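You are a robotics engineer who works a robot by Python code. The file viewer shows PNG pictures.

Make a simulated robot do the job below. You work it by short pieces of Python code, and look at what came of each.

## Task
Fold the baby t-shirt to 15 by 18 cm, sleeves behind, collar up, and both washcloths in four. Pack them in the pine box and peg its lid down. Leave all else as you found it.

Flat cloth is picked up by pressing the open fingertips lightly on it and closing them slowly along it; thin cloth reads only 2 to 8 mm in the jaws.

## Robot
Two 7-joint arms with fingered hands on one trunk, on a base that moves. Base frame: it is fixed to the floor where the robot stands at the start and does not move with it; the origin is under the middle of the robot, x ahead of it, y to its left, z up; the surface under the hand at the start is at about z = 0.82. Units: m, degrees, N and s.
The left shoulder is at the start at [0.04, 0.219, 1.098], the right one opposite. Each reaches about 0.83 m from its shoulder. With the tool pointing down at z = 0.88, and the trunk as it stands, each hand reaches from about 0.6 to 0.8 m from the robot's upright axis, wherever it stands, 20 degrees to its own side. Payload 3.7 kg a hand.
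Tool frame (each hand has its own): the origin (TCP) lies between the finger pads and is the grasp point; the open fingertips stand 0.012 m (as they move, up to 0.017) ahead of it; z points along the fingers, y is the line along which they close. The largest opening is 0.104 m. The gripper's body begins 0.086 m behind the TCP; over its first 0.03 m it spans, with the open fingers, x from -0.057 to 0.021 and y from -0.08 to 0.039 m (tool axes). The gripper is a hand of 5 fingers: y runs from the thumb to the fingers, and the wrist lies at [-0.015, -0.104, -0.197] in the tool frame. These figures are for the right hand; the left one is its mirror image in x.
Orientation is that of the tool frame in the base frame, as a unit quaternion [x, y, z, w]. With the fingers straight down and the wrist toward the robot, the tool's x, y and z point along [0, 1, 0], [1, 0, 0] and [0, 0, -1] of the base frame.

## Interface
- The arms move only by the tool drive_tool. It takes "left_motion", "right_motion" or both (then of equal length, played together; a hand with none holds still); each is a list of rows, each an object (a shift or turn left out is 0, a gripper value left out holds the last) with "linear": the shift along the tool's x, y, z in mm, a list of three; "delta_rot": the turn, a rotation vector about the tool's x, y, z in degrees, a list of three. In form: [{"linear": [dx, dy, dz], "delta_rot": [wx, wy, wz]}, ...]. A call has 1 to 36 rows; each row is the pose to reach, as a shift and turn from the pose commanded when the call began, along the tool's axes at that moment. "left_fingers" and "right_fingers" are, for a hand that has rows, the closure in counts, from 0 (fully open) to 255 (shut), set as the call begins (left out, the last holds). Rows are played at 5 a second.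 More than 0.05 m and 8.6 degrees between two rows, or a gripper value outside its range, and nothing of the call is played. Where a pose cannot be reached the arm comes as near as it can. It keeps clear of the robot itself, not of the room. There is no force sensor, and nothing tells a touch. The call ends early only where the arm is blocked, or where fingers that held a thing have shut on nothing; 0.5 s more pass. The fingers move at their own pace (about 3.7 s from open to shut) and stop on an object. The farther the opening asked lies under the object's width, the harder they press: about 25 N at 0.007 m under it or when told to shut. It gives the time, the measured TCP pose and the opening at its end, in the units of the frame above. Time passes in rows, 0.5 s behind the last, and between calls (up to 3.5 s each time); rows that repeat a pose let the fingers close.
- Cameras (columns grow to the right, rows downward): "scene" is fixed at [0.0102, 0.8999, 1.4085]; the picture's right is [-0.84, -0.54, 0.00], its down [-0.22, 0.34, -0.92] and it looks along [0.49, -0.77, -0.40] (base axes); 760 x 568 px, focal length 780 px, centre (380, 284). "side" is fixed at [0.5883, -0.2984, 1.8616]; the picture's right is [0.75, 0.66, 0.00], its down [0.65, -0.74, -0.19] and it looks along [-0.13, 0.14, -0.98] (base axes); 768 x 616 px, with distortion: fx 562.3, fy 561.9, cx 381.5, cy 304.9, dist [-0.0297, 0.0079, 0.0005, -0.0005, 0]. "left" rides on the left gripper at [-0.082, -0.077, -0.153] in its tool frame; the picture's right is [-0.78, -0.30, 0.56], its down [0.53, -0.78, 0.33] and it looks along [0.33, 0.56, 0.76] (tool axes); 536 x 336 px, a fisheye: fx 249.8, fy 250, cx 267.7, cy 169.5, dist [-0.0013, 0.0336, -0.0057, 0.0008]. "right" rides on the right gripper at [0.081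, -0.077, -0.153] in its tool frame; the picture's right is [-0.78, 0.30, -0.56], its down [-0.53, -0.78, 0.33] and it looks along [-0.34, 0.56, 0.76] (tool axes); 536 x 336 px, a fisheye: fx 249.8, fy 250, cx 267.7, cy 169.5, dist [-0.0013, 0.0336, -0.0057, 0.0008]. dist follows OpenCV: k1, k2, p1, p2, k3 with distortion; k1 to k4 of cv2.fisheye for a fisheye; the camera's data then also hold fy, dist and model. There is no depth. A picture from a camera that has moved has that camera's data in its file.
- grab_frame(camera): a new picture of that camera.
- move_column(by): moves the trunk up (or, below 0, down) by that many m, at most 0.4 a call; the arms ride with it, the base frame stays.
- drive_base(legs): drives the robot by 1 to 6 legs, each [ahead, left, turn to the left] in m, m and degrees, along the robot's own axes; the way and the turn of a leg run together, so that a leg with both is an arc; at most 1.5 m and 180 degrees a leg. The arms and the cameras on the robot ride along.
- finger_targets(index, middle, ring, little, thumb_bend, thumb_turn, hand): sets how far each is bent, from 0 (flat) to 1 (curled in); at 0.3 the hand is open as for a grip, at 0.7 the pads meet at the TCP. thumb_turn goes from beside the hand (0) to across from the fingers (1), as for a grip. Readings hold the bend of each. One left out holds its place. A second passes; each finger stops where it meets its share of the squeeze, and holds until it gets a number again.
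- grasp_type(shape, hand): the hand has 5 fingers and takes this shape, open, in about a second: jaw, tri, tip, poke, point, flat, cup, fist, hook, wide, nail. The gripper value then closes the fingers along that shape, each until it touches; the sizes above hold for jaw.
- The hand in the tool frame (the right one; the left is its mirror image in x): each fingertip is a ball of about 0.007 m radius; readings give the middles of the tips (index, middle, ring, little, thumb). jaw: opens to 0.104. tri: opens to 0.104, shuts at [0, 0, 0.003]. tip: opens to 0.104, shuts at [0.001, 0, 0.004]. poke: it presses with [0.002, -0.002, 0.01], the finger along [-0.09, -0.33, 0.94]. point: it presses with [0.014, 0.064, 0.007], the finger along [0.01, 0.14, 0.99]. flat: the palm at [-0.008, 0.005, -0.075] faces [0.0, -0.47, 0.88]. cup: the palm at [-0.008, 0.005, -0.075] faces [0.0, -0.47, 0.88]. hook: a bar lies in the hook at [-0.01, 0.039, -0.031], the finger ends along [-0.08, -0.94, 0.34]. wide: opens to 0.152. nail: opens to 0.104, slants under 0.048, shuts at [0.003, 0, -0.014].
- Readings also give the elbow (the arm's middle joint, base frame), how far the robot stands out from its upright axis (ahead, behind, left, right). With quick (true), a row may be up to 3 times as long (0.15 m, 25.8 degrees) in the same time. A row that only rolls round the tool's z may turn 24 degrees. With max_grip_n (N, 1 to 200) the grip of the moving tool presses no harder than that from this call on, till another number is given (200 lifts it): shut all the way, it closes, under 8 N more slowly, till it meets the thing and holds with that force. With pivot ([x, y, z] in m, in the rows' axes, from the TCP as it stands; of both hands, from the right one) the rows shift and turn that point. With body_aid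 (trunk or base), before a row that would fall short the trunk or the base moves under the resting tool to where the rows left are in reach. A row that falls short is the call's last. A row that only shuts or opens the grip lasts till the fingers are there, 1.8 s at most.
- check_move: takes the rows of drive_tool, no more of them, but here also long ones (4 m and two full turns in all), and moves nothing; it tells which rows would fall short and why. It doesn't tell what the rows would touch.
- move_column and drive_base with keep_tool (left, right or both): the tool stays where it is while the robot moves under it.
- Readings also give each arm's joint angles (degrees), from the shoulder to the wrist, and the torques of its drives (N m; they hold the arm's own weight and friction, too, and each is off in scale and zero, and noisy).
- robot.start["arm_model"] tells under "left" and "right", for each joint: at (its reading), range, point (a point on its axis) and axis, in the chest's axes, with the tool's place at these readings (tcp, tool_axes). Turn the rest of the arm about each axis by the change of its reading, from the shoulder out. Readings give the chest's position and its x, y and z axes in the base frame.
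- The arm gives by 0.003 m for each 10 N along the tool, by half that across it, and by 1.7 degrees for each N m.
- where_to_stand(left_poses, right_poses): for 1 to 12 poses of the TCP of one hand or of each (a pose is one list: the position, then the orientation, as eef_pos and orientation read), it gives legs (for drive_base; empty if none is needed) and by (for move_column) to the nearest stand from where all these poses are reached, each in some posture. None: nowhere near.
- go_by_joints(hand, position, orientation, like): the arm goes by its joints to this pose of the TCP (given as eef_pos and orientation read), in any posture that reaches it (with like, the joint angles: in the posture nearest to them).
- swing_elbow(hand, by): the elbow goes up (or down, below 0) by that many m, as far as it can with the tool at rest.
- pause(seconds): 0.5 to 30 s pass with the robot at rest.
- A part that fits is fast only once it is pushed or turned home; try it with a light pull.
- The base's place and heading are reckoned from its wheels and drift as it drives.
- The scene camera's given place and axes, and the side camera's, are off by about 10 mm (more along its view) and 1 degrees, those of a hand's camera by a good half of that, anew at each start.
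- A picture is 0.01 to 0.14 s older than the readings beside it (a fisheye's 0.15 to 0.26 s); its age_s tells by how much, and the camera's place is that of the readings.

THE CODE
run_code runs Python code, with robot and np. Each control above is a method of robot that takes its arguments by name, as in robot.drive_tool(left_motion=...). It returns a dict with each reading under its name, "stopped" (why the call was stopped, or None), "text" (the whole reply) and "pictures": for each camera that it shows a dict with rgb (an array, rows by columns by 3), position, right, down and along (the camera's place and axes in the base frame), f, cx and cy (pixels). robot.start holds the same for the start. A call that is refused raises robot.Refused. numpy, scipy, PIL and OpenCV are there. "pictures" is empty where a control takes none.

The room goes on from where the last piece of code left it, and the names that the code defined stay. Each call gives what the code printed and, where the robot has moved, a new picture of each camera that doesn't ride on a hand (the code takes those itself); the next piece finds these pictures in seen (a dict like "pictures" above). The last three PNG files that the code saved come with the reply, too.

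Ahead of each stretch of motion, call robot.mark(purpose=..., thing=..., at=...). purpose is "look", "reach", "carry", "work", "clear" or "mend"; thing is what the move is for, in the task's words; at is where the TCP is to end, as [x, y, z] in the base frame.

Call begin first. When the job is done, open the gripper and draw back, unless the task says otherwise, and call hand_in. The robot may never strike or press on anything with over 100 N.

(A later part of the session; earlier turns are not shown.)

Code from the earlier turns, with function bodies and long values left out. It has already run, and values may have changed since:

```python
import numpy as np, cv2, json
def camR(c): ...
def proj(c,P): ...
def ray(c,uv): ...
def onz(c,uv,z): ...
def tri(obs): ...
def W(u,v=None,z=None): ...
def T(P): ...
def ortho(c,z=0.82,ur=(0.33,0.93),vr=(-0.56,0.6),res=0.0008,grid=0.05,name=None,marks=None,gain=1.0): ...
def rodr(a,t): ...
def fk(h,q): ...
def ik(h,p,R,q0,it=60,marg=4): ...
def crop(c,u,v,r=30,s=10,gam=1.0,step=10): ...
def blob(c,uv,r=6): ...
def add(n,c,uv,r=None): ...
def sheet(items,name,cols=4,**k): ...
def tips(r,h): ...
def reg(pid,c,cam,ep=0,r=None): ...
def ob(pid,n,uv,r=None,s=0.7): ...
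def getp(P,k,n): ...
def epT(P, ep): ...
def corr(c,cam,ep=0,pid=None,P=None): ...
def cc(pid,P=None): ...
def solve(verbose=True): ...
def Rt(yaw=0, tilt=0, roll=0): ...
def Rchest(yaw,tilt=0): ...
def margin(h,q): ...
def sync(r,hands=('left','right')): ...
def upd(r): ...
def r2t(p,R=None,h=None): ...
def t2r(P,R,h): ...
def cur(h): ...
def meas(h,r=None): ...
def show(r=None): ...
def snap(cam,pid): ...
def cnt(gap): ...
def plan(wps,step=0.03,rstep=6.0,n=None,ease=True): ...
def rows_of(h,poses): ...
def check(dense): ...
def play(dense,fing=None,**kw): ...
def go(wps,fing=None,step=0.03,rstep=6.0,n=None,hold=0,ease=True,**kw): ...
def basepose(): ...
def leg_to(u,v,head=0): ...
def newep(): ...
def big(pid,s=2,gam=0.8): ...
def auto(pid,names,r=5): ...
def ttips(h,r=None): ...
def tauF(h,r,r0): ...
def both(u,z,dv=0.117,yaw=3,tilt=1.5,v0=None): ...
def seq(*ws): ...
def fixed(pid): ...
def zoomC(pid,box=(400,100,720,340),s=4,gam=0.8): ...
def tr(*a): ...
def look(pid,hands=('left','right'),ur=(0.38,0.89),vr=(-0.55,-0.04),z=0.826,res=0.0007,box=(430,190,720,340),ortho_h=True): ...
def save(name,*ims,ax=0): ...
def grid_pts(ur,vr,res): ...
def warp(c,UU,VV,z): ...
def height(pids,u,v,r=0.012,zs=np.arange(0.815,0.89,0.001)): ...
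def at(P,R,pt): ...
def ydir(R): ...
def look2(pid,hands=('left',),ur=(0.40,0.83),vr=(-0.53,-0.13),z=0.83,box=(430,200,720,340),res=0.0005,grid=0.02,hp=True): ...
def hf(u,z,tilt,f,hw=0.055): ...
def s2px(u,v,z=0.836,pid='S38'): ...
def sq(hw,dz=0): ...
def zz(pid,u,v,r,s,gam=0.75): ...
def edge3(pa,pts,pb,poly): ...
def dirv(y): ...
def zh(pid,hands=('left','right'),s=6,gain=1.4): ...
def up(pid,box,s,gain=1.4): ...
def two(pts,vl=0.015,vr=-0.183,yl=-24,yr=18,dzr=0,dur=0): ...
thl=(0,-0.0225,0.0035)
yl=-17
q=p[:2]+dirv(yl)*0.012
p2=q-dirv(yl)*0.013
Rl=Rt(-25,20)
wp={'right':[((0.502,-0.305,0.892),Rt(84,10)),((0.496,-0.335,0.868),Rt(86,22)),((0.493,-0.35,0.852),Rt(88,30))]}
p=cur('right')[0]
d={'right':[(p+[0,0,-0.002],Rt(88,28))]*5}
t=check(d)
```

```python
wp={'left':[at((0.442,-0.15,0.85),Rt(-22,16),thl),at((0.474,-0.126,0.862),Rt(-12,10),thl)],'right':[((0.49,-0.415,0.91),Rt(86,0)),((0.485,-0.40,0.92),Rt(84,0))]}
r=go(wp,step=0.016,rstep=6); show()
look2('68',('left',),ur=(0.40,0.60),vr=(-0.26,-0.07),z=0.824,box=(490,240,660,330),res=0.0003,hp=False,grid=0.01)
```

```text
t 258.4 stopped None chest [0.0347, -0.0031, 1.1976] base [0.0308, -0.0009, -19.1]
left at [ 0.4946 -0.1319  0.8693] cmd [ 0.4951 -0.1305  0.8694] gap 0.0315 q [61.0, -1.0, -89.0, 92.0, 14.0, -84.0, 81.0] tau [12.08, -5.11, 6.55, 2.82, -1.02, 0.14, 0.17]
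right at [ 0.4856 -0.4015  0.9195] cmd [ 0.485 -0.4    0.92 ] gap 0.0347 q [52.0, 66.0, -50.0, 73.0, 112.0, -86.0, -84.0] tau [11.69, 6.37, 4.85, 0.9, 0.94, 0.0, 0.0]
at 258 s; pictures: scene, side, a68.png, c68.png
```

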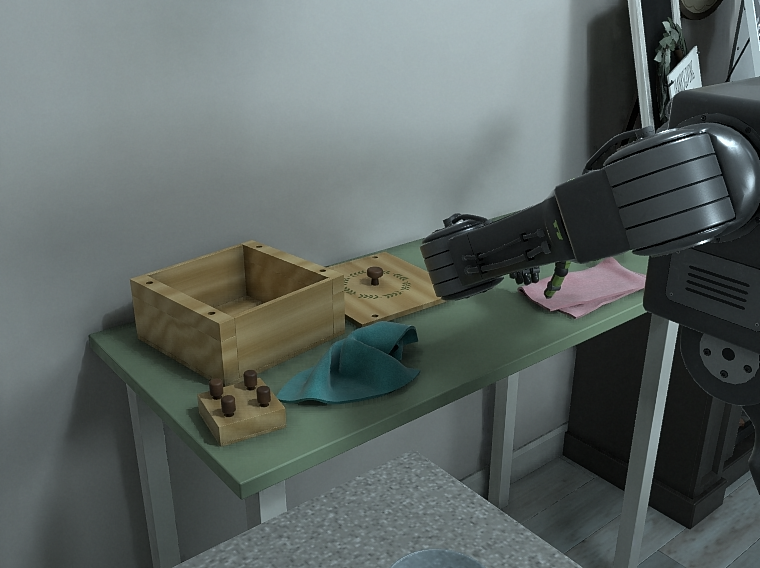

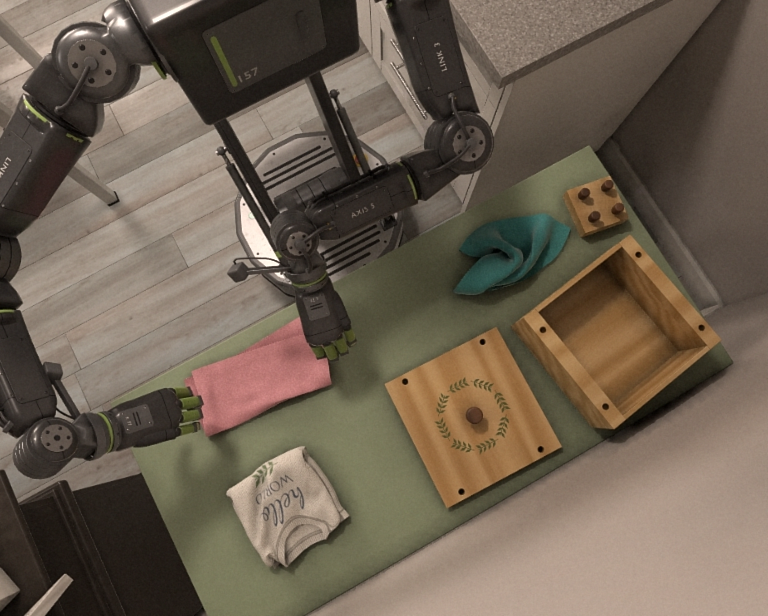

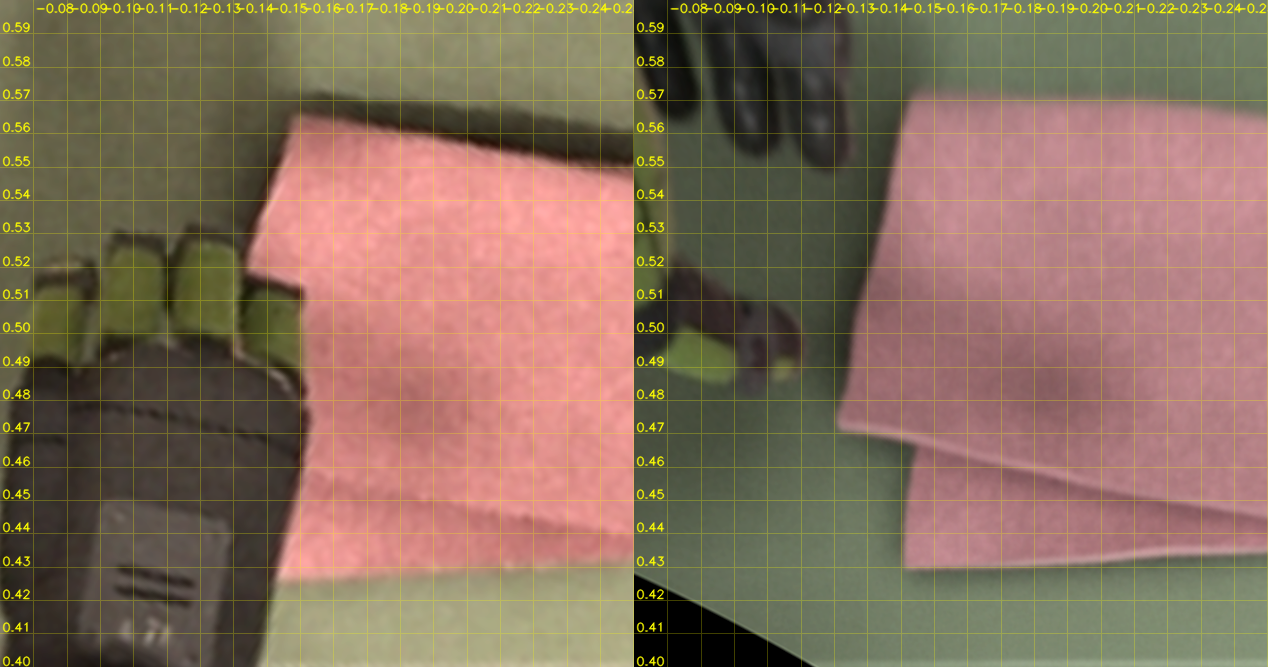

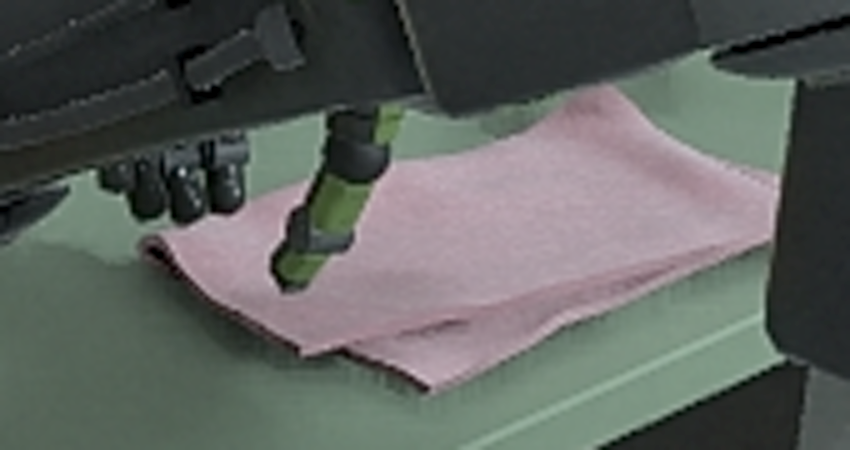

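```python
yl=-3; thl2=(0,-0.020,0.0035); t0=np.array([0.4775,-0.1325,0.829])
d={'left':[at(t0+[-0.002,0.003,0.024],Rt(-9,8),thl2),at(t0+[0,0.001,0.012],Rt(-5,5),thl2),at(t0+[0,0,0.004],Rt(yl,2),thl2),at(t0,Rt(yl,0),thl2)]}
t=check(d); print(t[:100])
r=play(d,fing={'left':cnt(0.025)}); show(); print(ttips('left'))
look2('69',('left',),ur=(0.40,0.60),vr=(-0.26,-0.07),z=0.824,box=(490,240,660,330),res=0.0003,hp=False,grid=0.01)
```

```text
every row is in reach
left fingertips at the last pose, as now bent (base frame): [[0.441, -0.301, 0
t 259.7 stopped None chest [0.0348, -0.0028, 1.1982] base [0.0308, -0.0009, -19.1]
left at [ 0.4979 -0.1352  0.8344] cmd [ 0.4975 -0.1335  0.8325] gap 0.0242 q [59.0, -6.0, -86.0, 80.0, 21.0, -86.0, 82.0] tau [10.45, -5.95, 4.94, 2.26, -0.34, 0.12, 0.16]
right at [ 0.4849 -0.4008  0.9191] cmd [ 0.485 -0.4    0.92 ] gap 0.0347 q [52.0, 66.0, -50.0, 73.0, 112.0, -85.0, -84.0] tau [11.55, 6.61, 4.85, 0.24, 1.04, -0.09, -0.07]
[[ 0.5157 -0.1423  0.831 ]
 [ 0.5181 -0.1252  0.8308]
 [ 0.5193 -0.1094  0.8346]
 [ 0.5227 -0.0936  0.8476]
 [ 0.4783 -0.1344  0.8308]]
at 260 s; pictures: scene, side, a69.png, c69.png
```

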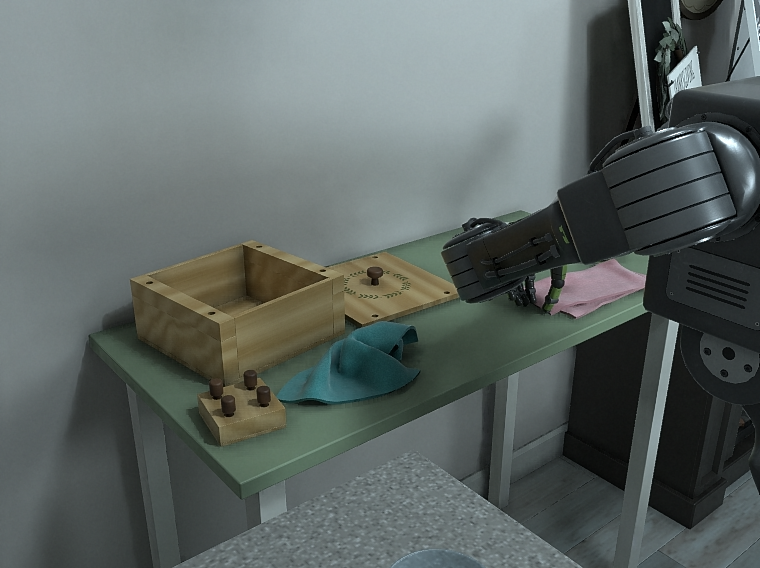

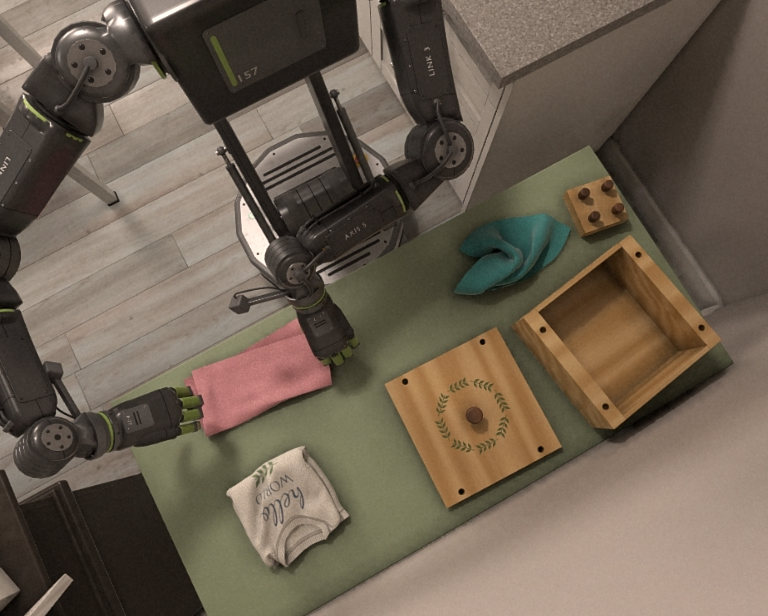

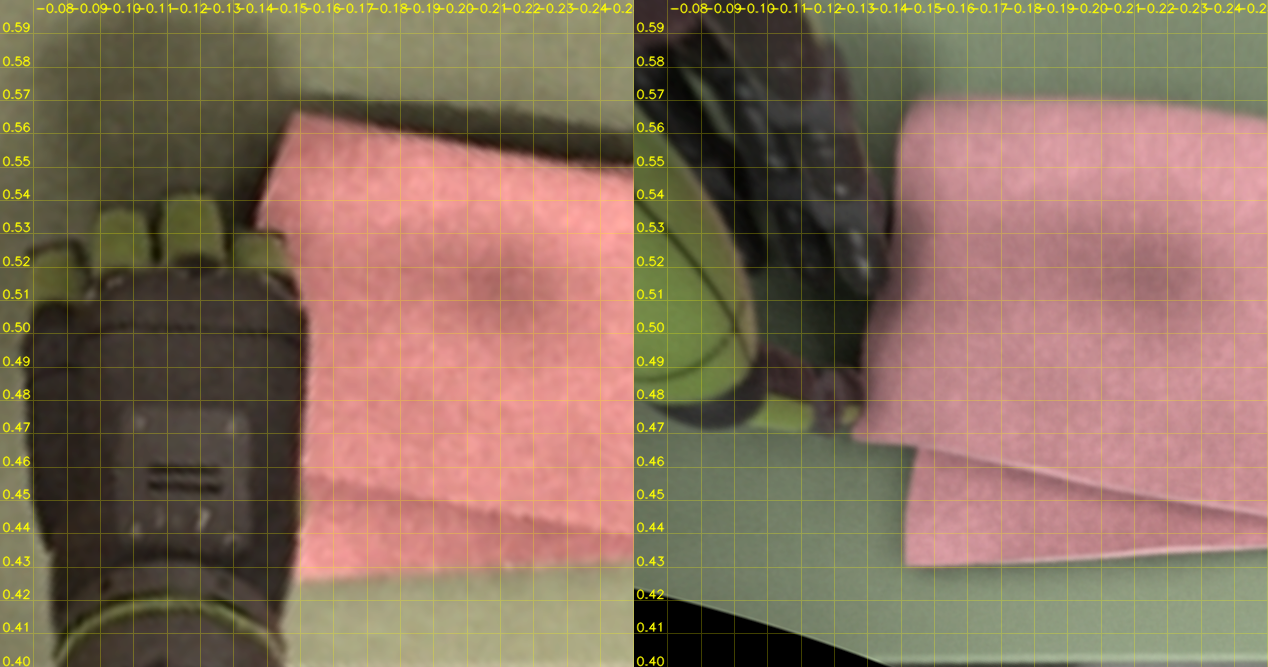

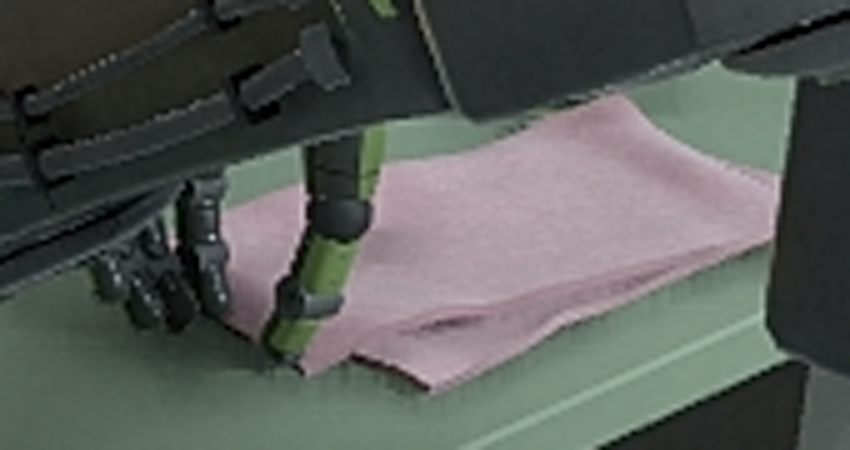

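```python
p=cur('left')[0]; Rl=Rt(yl,0)
d={'left':[(p+[0,0,0.008],Rl),(p+[0.001,-0.007,0.008],Rl),(p+[0.001,-0.0075,0.002],Rl),(p+[0.001,-0.0075,-0.001],Rl)]}
r=play(d); snap('left','L70a')
p=cur('left')[0]; q=p+np.r_[dirv(yl)*0.009,0]
d={'left':[(p+(q-p)*k/4,Rl) for k in range(1,5)]+[(q,Rl)]*3}
r=play(d,fing={'left':255})
r=go({'left':[(q+[0.006,-0.003,0.032],Rl)]},n=3); show()
look2('70',('left','right'),ur=(0.40,0.60),vr=(-0.29,-0.07),z=0.824,box=(490,240,660,330),res=0.0004,hp=False)
save('z70.png',up('L70a',(200,140,400,300),5),up('L70',(200,140,400,300),5),ax=1)
```

```text
t 263.8 stopped None chest [0.0349, -0.0033, 1.1975] base [0.0307, -0.0009, -19.1]
left at [ 0.5132 -0.1462  0.8628] cmd [ 0.5135 -0.1445  0.8635] gap 0.0 q [64.0, -8.0, -86.0, 77.0, 27.0, -85.0, 82.0] tau [13.54, -4.3, 6.83, 2.77, -0.74, 0.03, 0.11]
right at [ 0.485  -0.401   0.9192] cmd [ 0.485 -0.4    0.92 ] gap 0.0347 q [52.0, 66.0, -50.0, 74.0, 112.0, -85.0, -84.0] tau [11.22, 6.59, 4.83, 0.44, 1.04, -0.03, -0.06]
at 264 s; pictures: scene, side, a70.png, c70.png, z70.png
```

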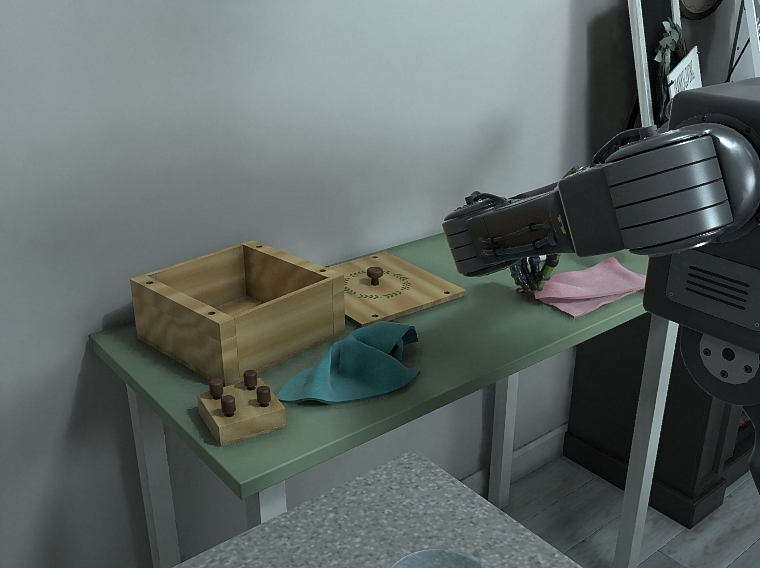

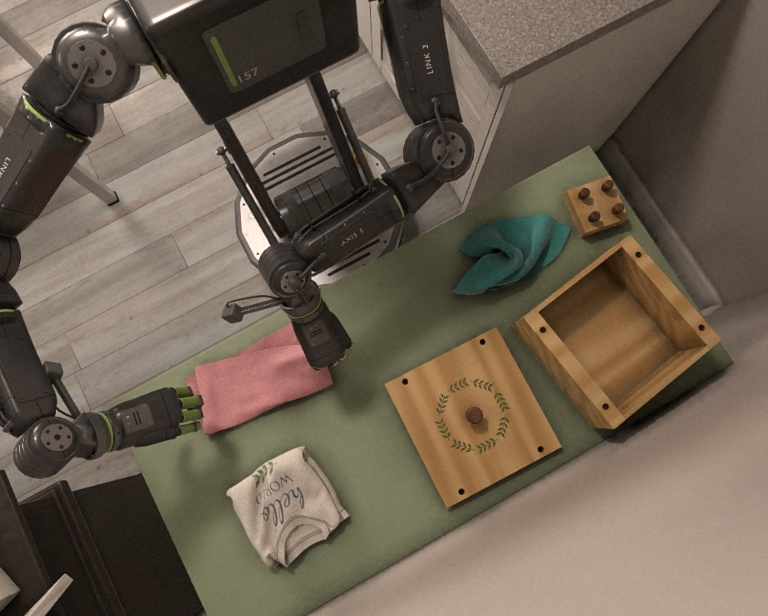

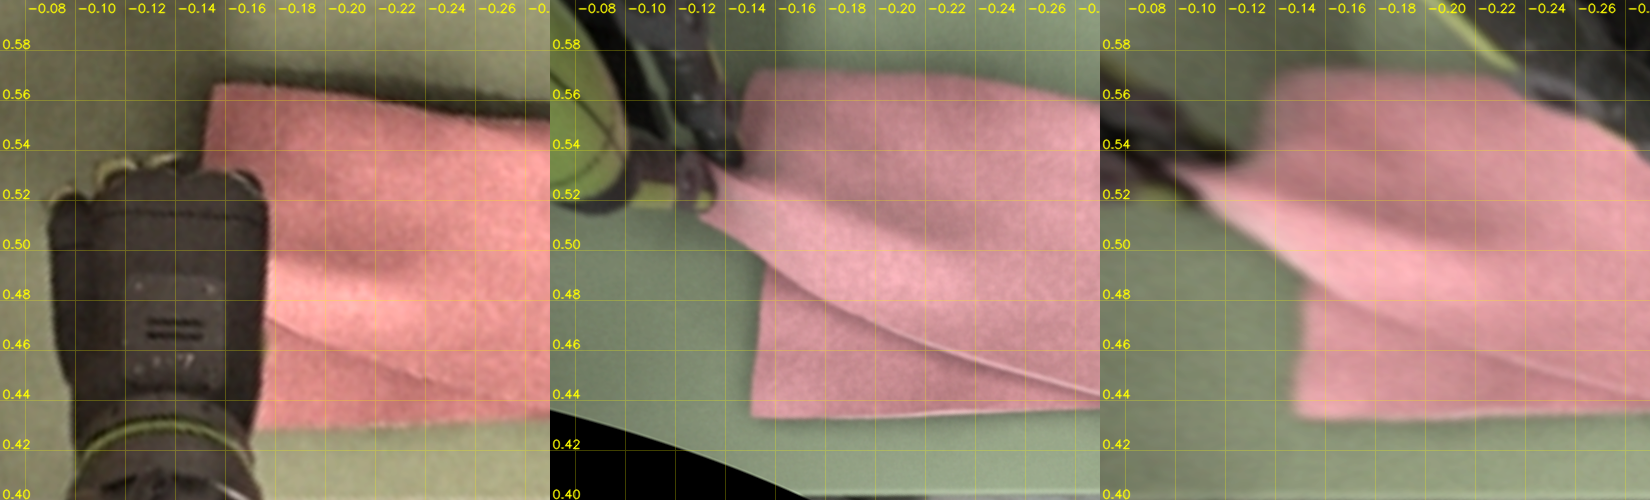

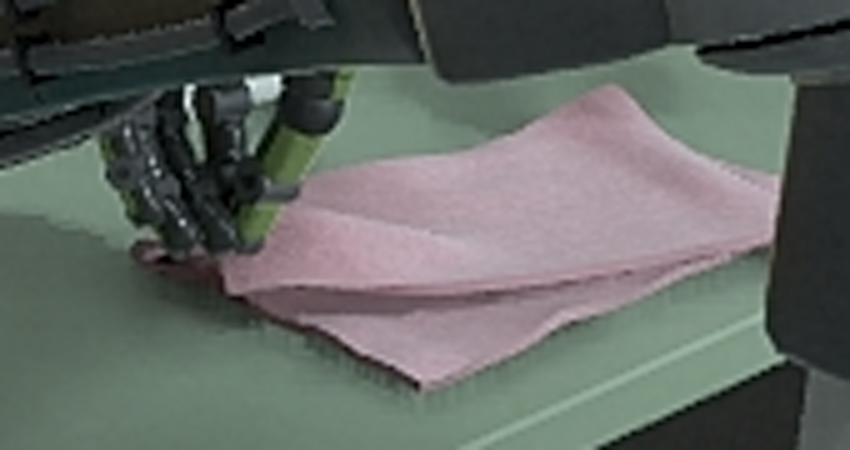

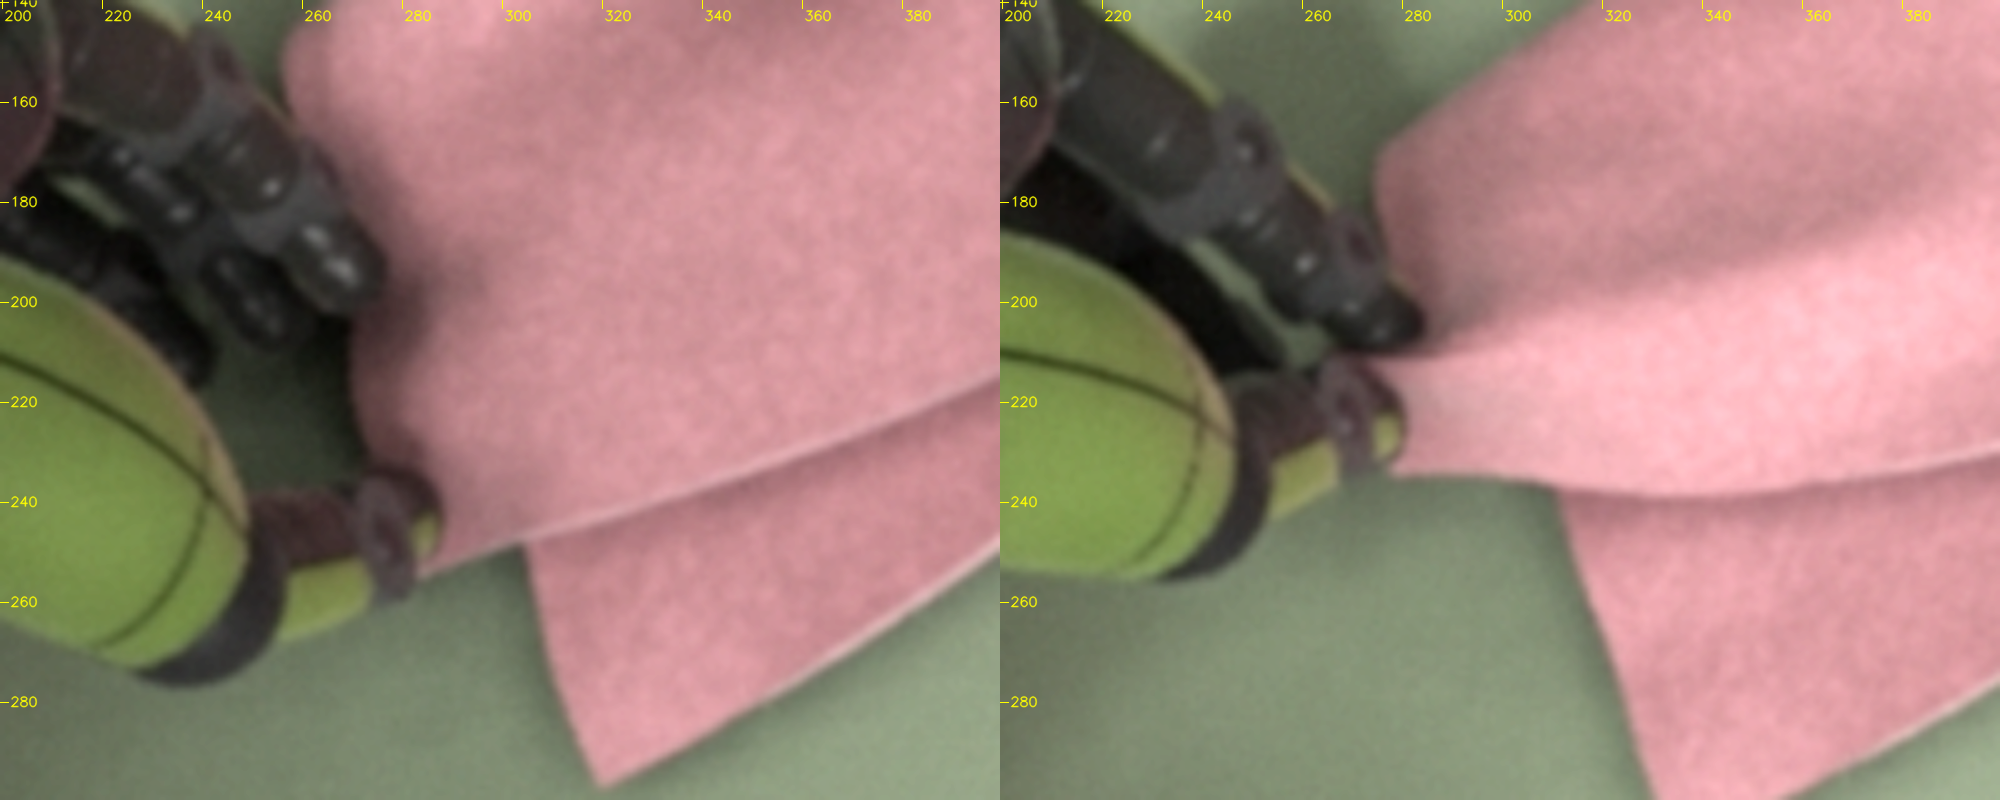

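```python
r=go({'left':[((0.51,-0.156,0.878),Rt(yl,-2)),((0.492,-0.160,0.865),Rt(yl+2,-4)),((0.476,-0.160,0.848),Rt(yl+3,-4))]},step=0.01); show()
look2('71',('left','right'),ur=(0.39,0.60),vr=(-0.42,-0.11),z=0.824,box=(490,240,660,330),res=0.0005,hp=False)
```

```text
t 266.1 stopped None chest [0.0348, -0.0032, 1.1987] base [0.0308, -0.0009, -19.1]
left at [ 0.4755 -0.1612  0.8476] cmd [ 0.476 -0.16   0.848] gap 0.0 q [64.0, -12.0, -89.0, 76.0, 31.0, -88.0, 88.0] tau [12.07, -5.22, 6.08, 2.6, -0.8, 0.1, 0.17]
right at [ 0.4852 -0.4009  0.9191] cmd [ 0.485 -0.4    0.92 ] gap 0.0347 q [52.0, 66.0, -50.0, 73.0, 112.0, -85.0, -84.0] tau [11.23, 6.96, 4.83, 0.92, 1.03, -0.05, -0.06]
at 266 s; pictures: scene, side, a71.png, c71.png
```

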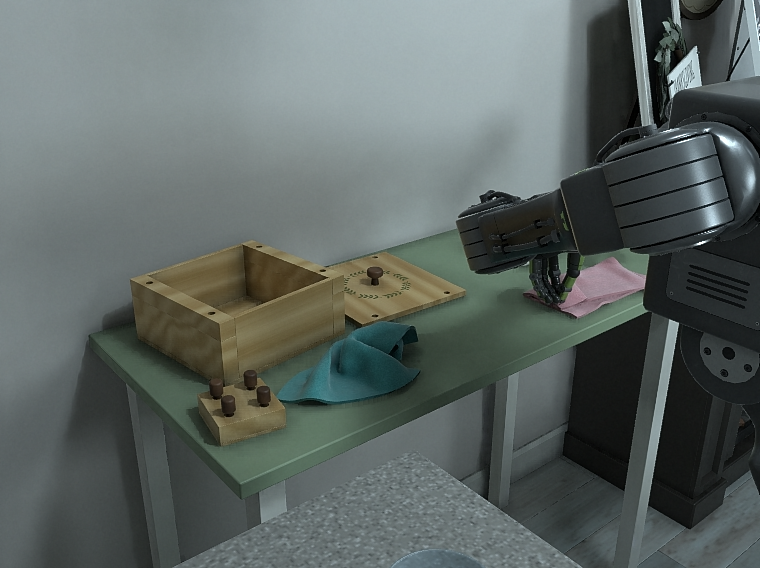

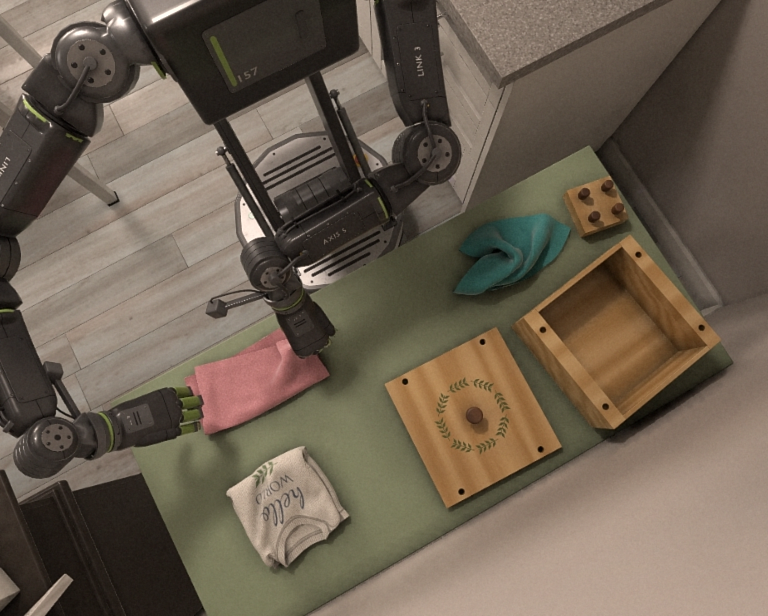

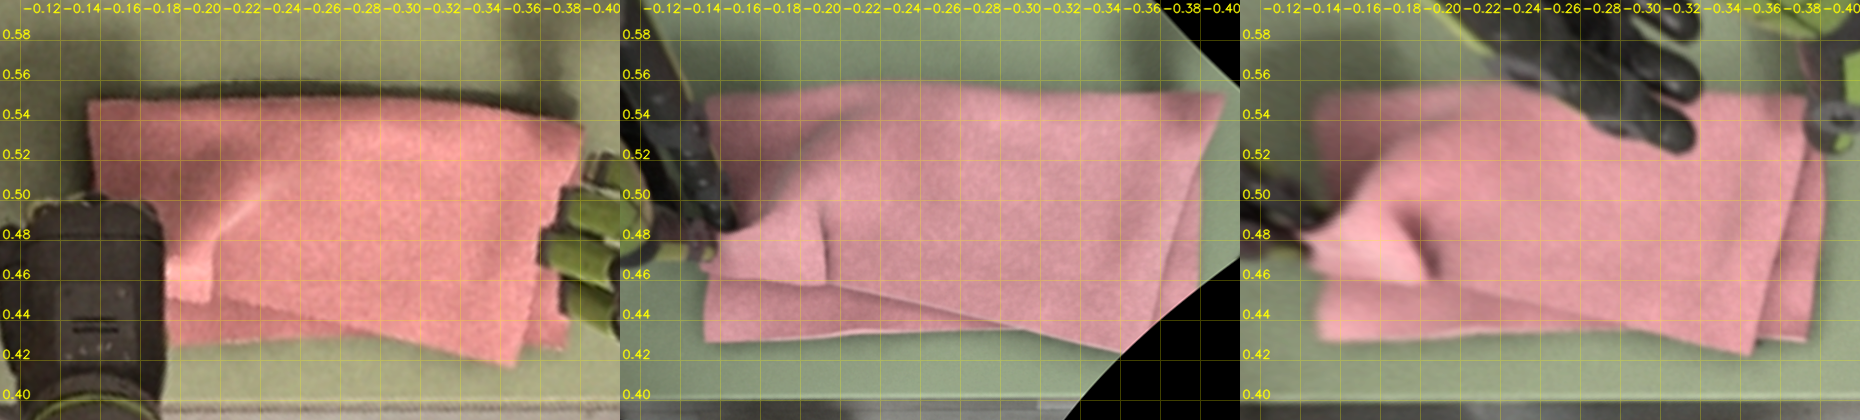

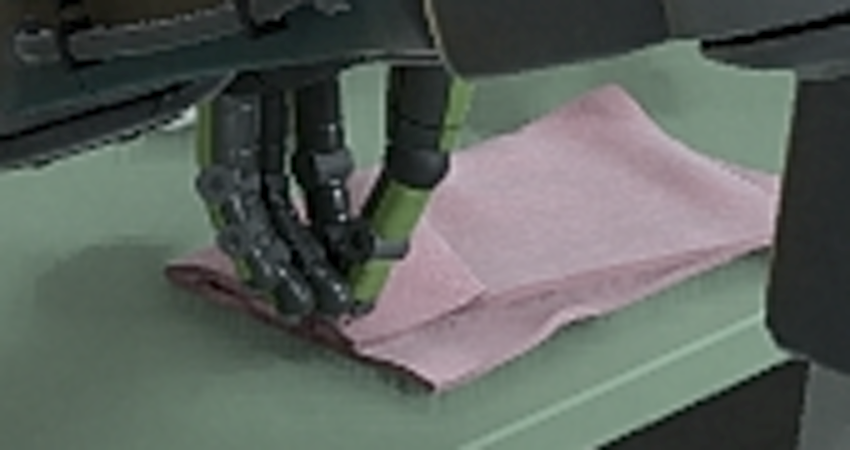

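```python
fp=(-0.003,0.024,0.004); Rr=Rt(86,-7)
wp={'left':[((0.474,-0.1595,0.842),Rt(0,-2)),((0.473,-0.159,0.8345),Rt(0,0))],'right':[at((0.452,-0.33,0.865),Rt(86,-5),fp),at((0.447,-0.322,0.8318),Rr,fp)]}
d=plan(wp,0.018,6); t=check(d); print(len(d['left']),t[:100])
r=play(d); show(); print(ttips('right'))
```

```text
9 every row is in reach
left fingertips at the last pose, as now bent (base frame): [[0.395, -0.314, 0
t 268.6 stopped None chest [0.0339, -0.0026, 1.1982] base [0.0308, -0.0009, -19.1]
left at [ 0.4731 -0.1607  0.8379] cmd [ 0.473  -0.159   0.8345] gap 0.0 q [63.0, -11.0, -92.0, 78.0, 26.0, -88.0, 91.0] tau [8.9, -4.79, 4.83, 2.14, 0.01, 0.06, 0.13]
right at [ 0.4428 -0.3452  0.8396] cmd [ 0.4424 -0.3451  0.8387] gap 0.0347 q [43.0, 68.0, -57.0, 90.0, 104.0, -69.0, -76.0] tau [8.2, 6.54, 3.96, 0.24, 0.69, -0.14, -0.07]
[[ 0.4381 -0.3226  0.8328]
 [ 0.4556 -0.3238  0.8343]
 [ 0.4727 -0.324   0.8371]
 [ 0.488  -0.32    0.8481]
 [ 0.4415 -0.3701  0.8391]]
at 269 s; pictures: scene, side
```

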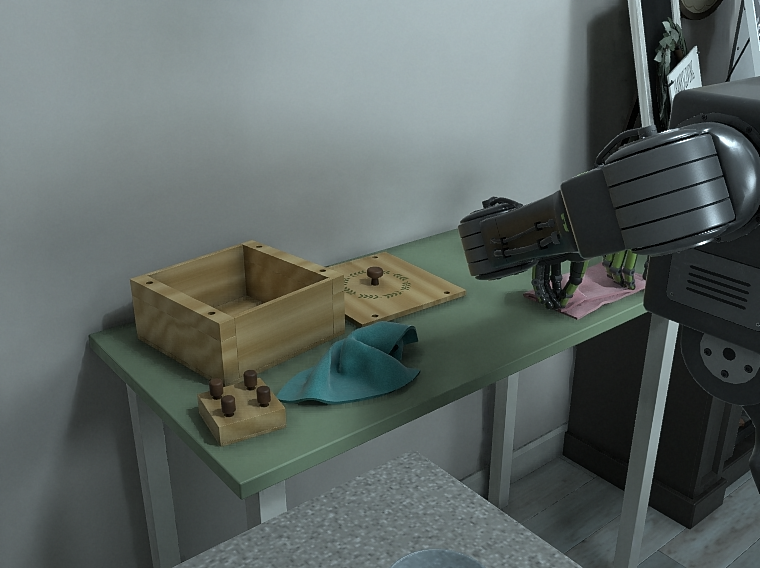

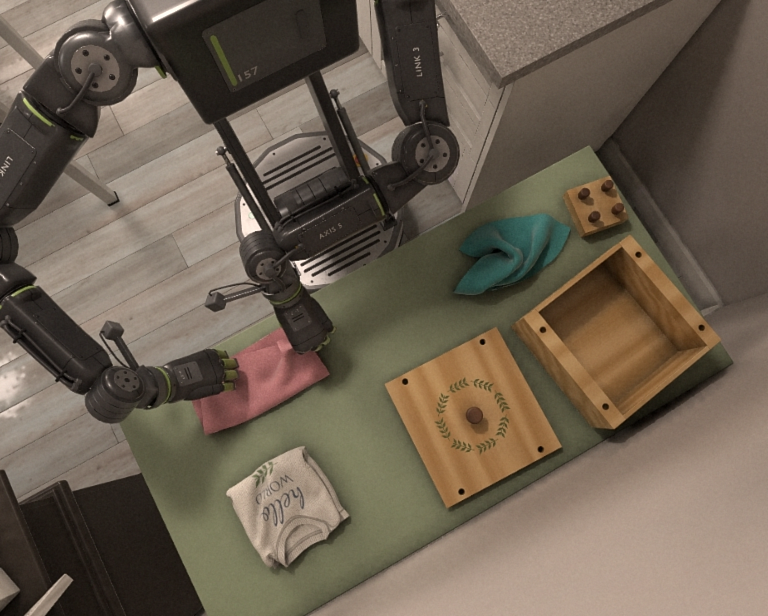

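```python
d={'right':[at((0.447+0.006*k,-0.322-0.03*k,0.8305),Rr,fp) for k in (0.0,0.2,0.45,0.7,0.9,1.0)]}
r=play(d); show(); print(ttips('right'))
look2('72',('left','right'),ur=(0.39,0.60),vr=(-0.42,-0.11),z=0.824,box=(490,240,660,330),res=0.0005,hp=False)
```

```text
t 270.3 stopped None chest [0.0341, -0.0014, 1.1982] base [0.0308, -0.0008, -19.1]
left at [ 0.4729 -0.161   0.8379] cmd [ 0.473  -0.159   0.8345] gap 0.0 q [63.0, -11.0, -92.0, 78.0, 26.0, -88.0, 91.0] tau [9.38, -4.05, 4.47, 1.99, 0.02, -0.25, 0.01]
right at [ 0.4489 -0.3734  0.8395] cmd [ 0.4484 -0.3751  0.8374] gap 0.0354 q [43.0, 68.0, -56.0, 84.0, 106.0, -72.0, -82.0] tau [7.94, 9.19, 3.43, -1.15, -0.56, -0.03, -0.11]
[[ 0.4445 -0.3492  0.8336]
 [ 0.4616 -0.3493  0.8334]
 [ 0.4787 -0.352   0.8372]
 [ 0.494  -0.348   0.8482]
 [ 0.4478 -0.3982  0.8388]]
at 270 s; pictures: scene, side, a72.png, c72.png
```

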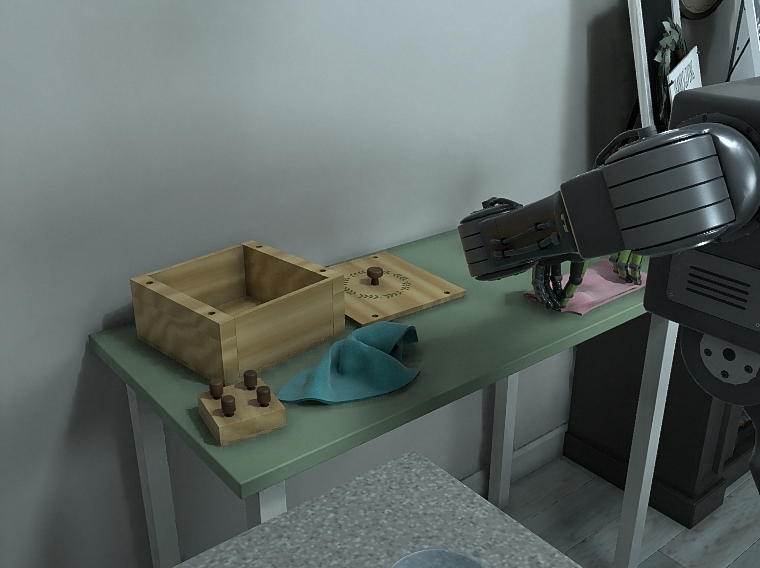

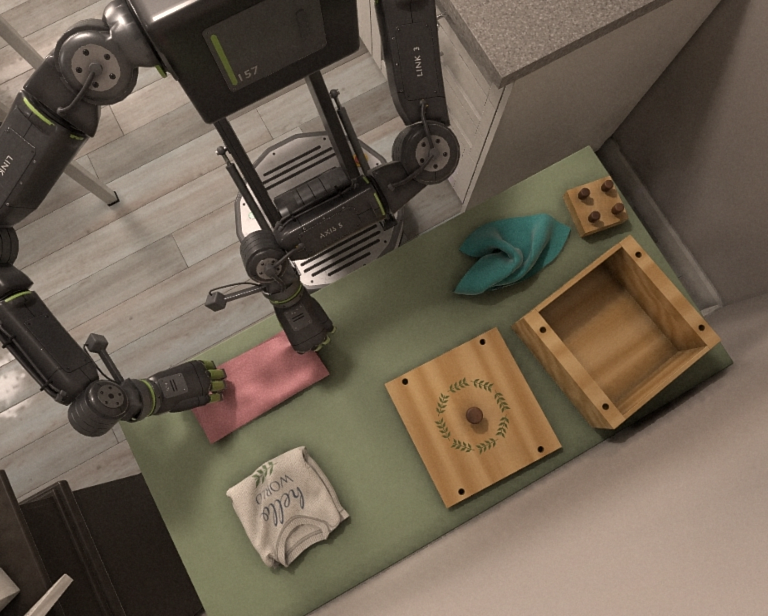

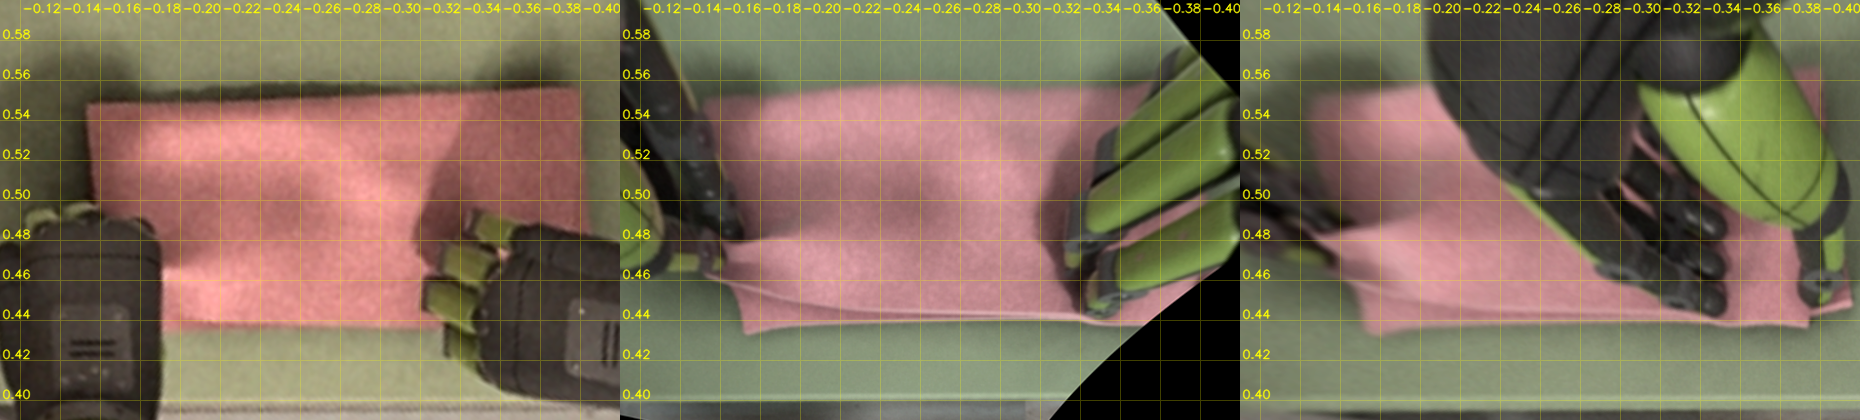

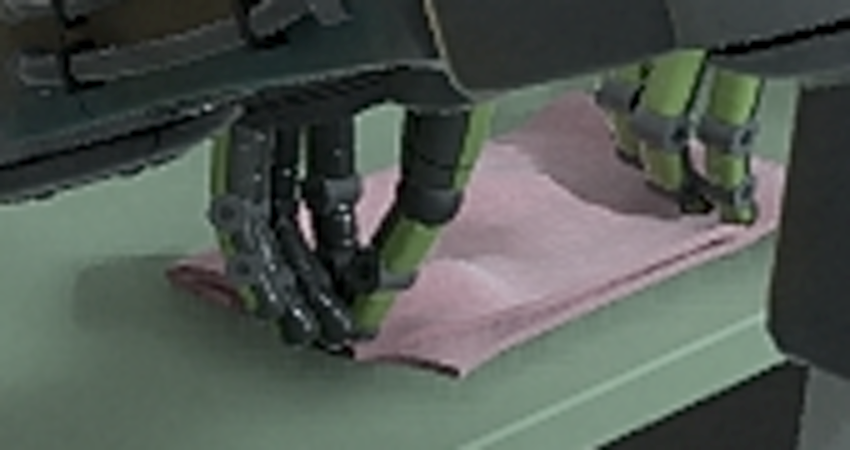

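```python
robot.mark(purpose='clear',thing='pink washcloth',at=W(0.45,0.0,0.93).tolist())
pl=cur('left')[0]; pr,Rr=cur('right'); Rl=Rt(0,1)
Ld=[(pl+[0,0,0.001],Rl)]*6+[(pl+[-0.0025*k,0,0.0015],Rl) for k in range(1,6)]
Ld+=[(pl+[-0.013,0.001,0.008],Rl),(pl+[-0.013,0.006,0.025],Rl),(pl+[-0.013,0.025,0.05],Rt(-3,2)),(pl+[-0.013,0.06,0.07],Rt(-7,3)),(pl+[-0.013,0.10,0.085],Rt(-12,4)),(pl+[-0.013,0.13,0.09],Rt(-16,5))]
Rd=plan({'right':[(pr+[0,0,0.012],Rr),((0.475,-0.365,0.872),Rt(90,-1))]},n=6)['right']; Rd+=[Rd[-1]]*(len(Ld)-len(Rd))
r=play({'left':Ld,'right':Rd},fing={'left':cnt(0.03)}); show()
look2('73',('left','right'),ur=(0.39,0.60),vr=(-0.42,-0.11),z=0.824,box=(490,240,660,330),res=0.0005,hp=False)
```

```text
t 274.3 stopped None chest [0.0354, -0.0026, 1.198] base [0.0307, -0.0009, -19.1]
left at [ 0.4593 -0.0306  0.9249] cmd [ 0.46   -0.029   0.9245] gap 0.0311 q [72.0, 18.0, -89.0, 117.0, 31.0, -87.0, 81.0] tau [11.84, -2.35, 6.93, 1.66, -0.84, 0.01, 0.17]
right at [ 0.4751 -0.3666  0.871 ] cmd [ 0.475 -0.365  0.872] gap 0.0354 q [48.0, 64.0, -53.0, 77.0, 110.0, -80.0, -87.0] tau [11.77, 6.59, 4.72, 1.0, 0.99, -0.01, -0.01]
at 274 s; pictures: scene, side, a73.png, c73.png
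```

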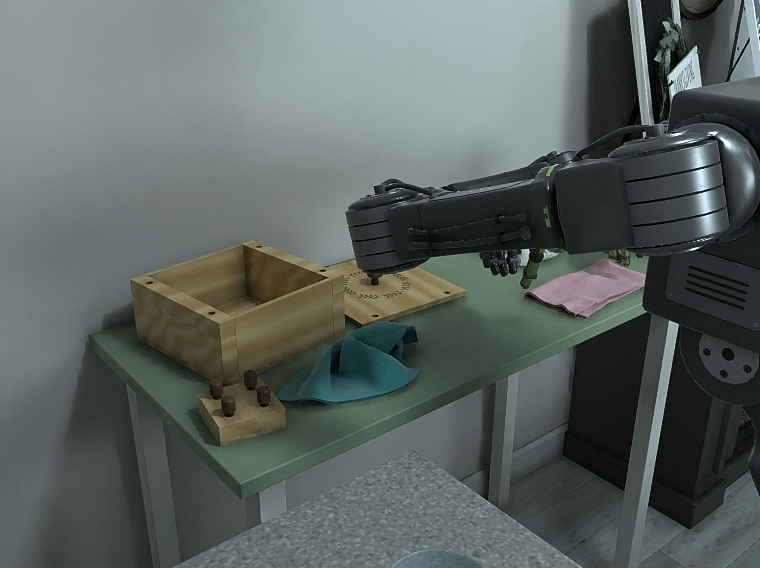

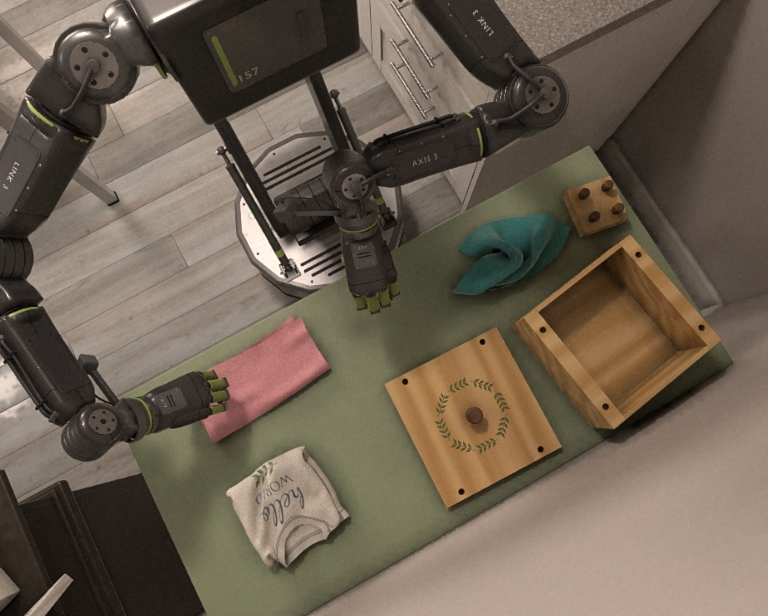

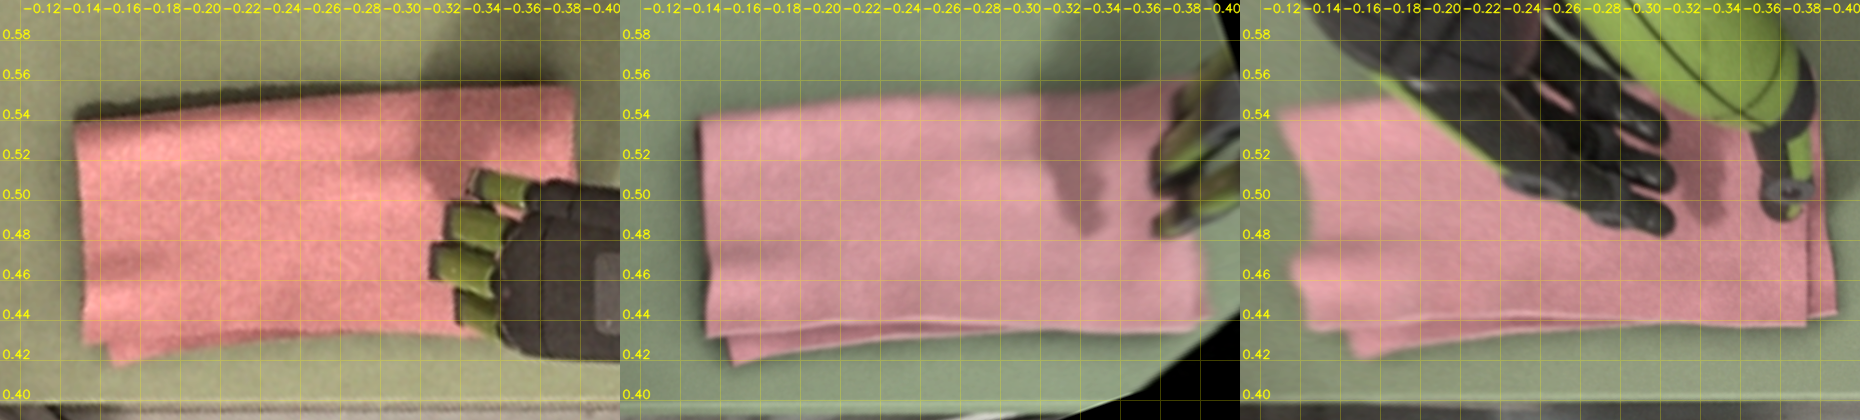

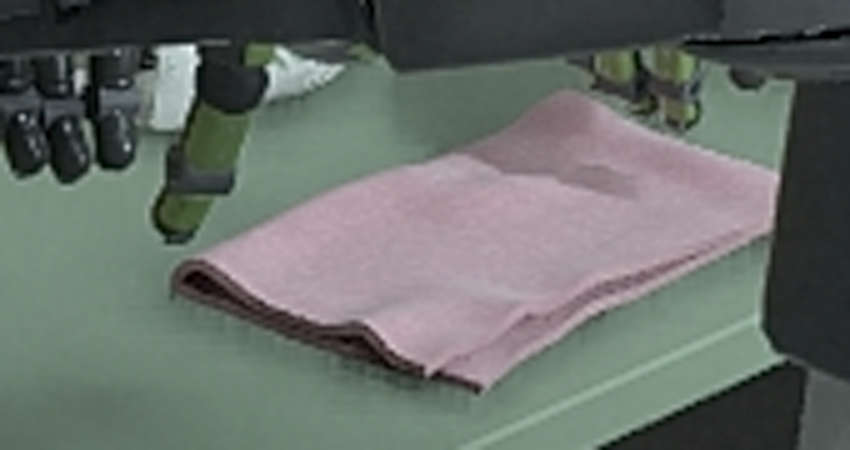

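```python
yw=93; th=np.array([0.486,-0.3845]); g=th+dirv(yw)*0.0225
robot.mark(purpose='reach',thing='pink washcloth',at=W(*g,0.835).tolist())
r=go({'right':[((*g,0.85),Rt(yw,1)),((*g,0.8335),Rt(yw,1.5))]},fing={'right':cnt(0.03)},n=4); print(meas('right'),ttips('right')[[0,1,4]])
snap('right','R74a')
robot.mark(purpose='work',thing='pink washcloth',at=W(0.476,-0.195,0.85).tolist())
g2=g+dirv(yw)*0.012; Rr=Rt(yw,1.5)
d={'right':[(np.r_[g+(g2-g)*k/4,0.8335],Rr) for k in range(1,5)]+[(np.r_[g2,0.8335],Rr)]*3}
r=play(d,fing={'right':255})
r=go({'right':[((*(g2+dirv(yw)*0.004),0.855),Rr),((*(g2+dirv(yw)*0.022),0.878),Rt(yw,0))]},n=4); show()
look2('74',('left','right'),ur=(0.39,0.60),vr=(-0.42,-0.11),z=0.824,box=(490,220,660,330),res=0.0005,hp=True)
```

```text
[ 0.4854 -0.3626  0.837 ] [[ 0.4786 -0.3417  0.8336]
 [ 0.4955 -0.3413  0.8349]
 [ 0.4863 -0.3848  0.8335]]
t 278.8 stopped None chest [0.0356, -0.002, 1.1986] base [0.0308, -0.0008, -19.1]
left at [ 0.4593 -0.0301  0.9246] cmd [ 0.46   -0.029   0.9245] gap 0.0311 q [72.0, 18.0, -89.0, 117.0, 30.0, -87.0, 81.0] tau [12.2, -2.51, 7.37, 1.81, -0.87, 0.11, 0.14]
right at [ 0.4833 -0.3286  0.8784] cmd [ 0.483  -0.3281  0.878 ] gap 0.0 q [50.0, 61.0, -54.0, 79.0, 109.0, -81.0, -84.0] tau [11.33, 6.61, 5.13, 0.93, 1.06, 0.02, -0.02]
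at 279 s; pictures: scene, side, a74.png, c74.png, h74.png
```

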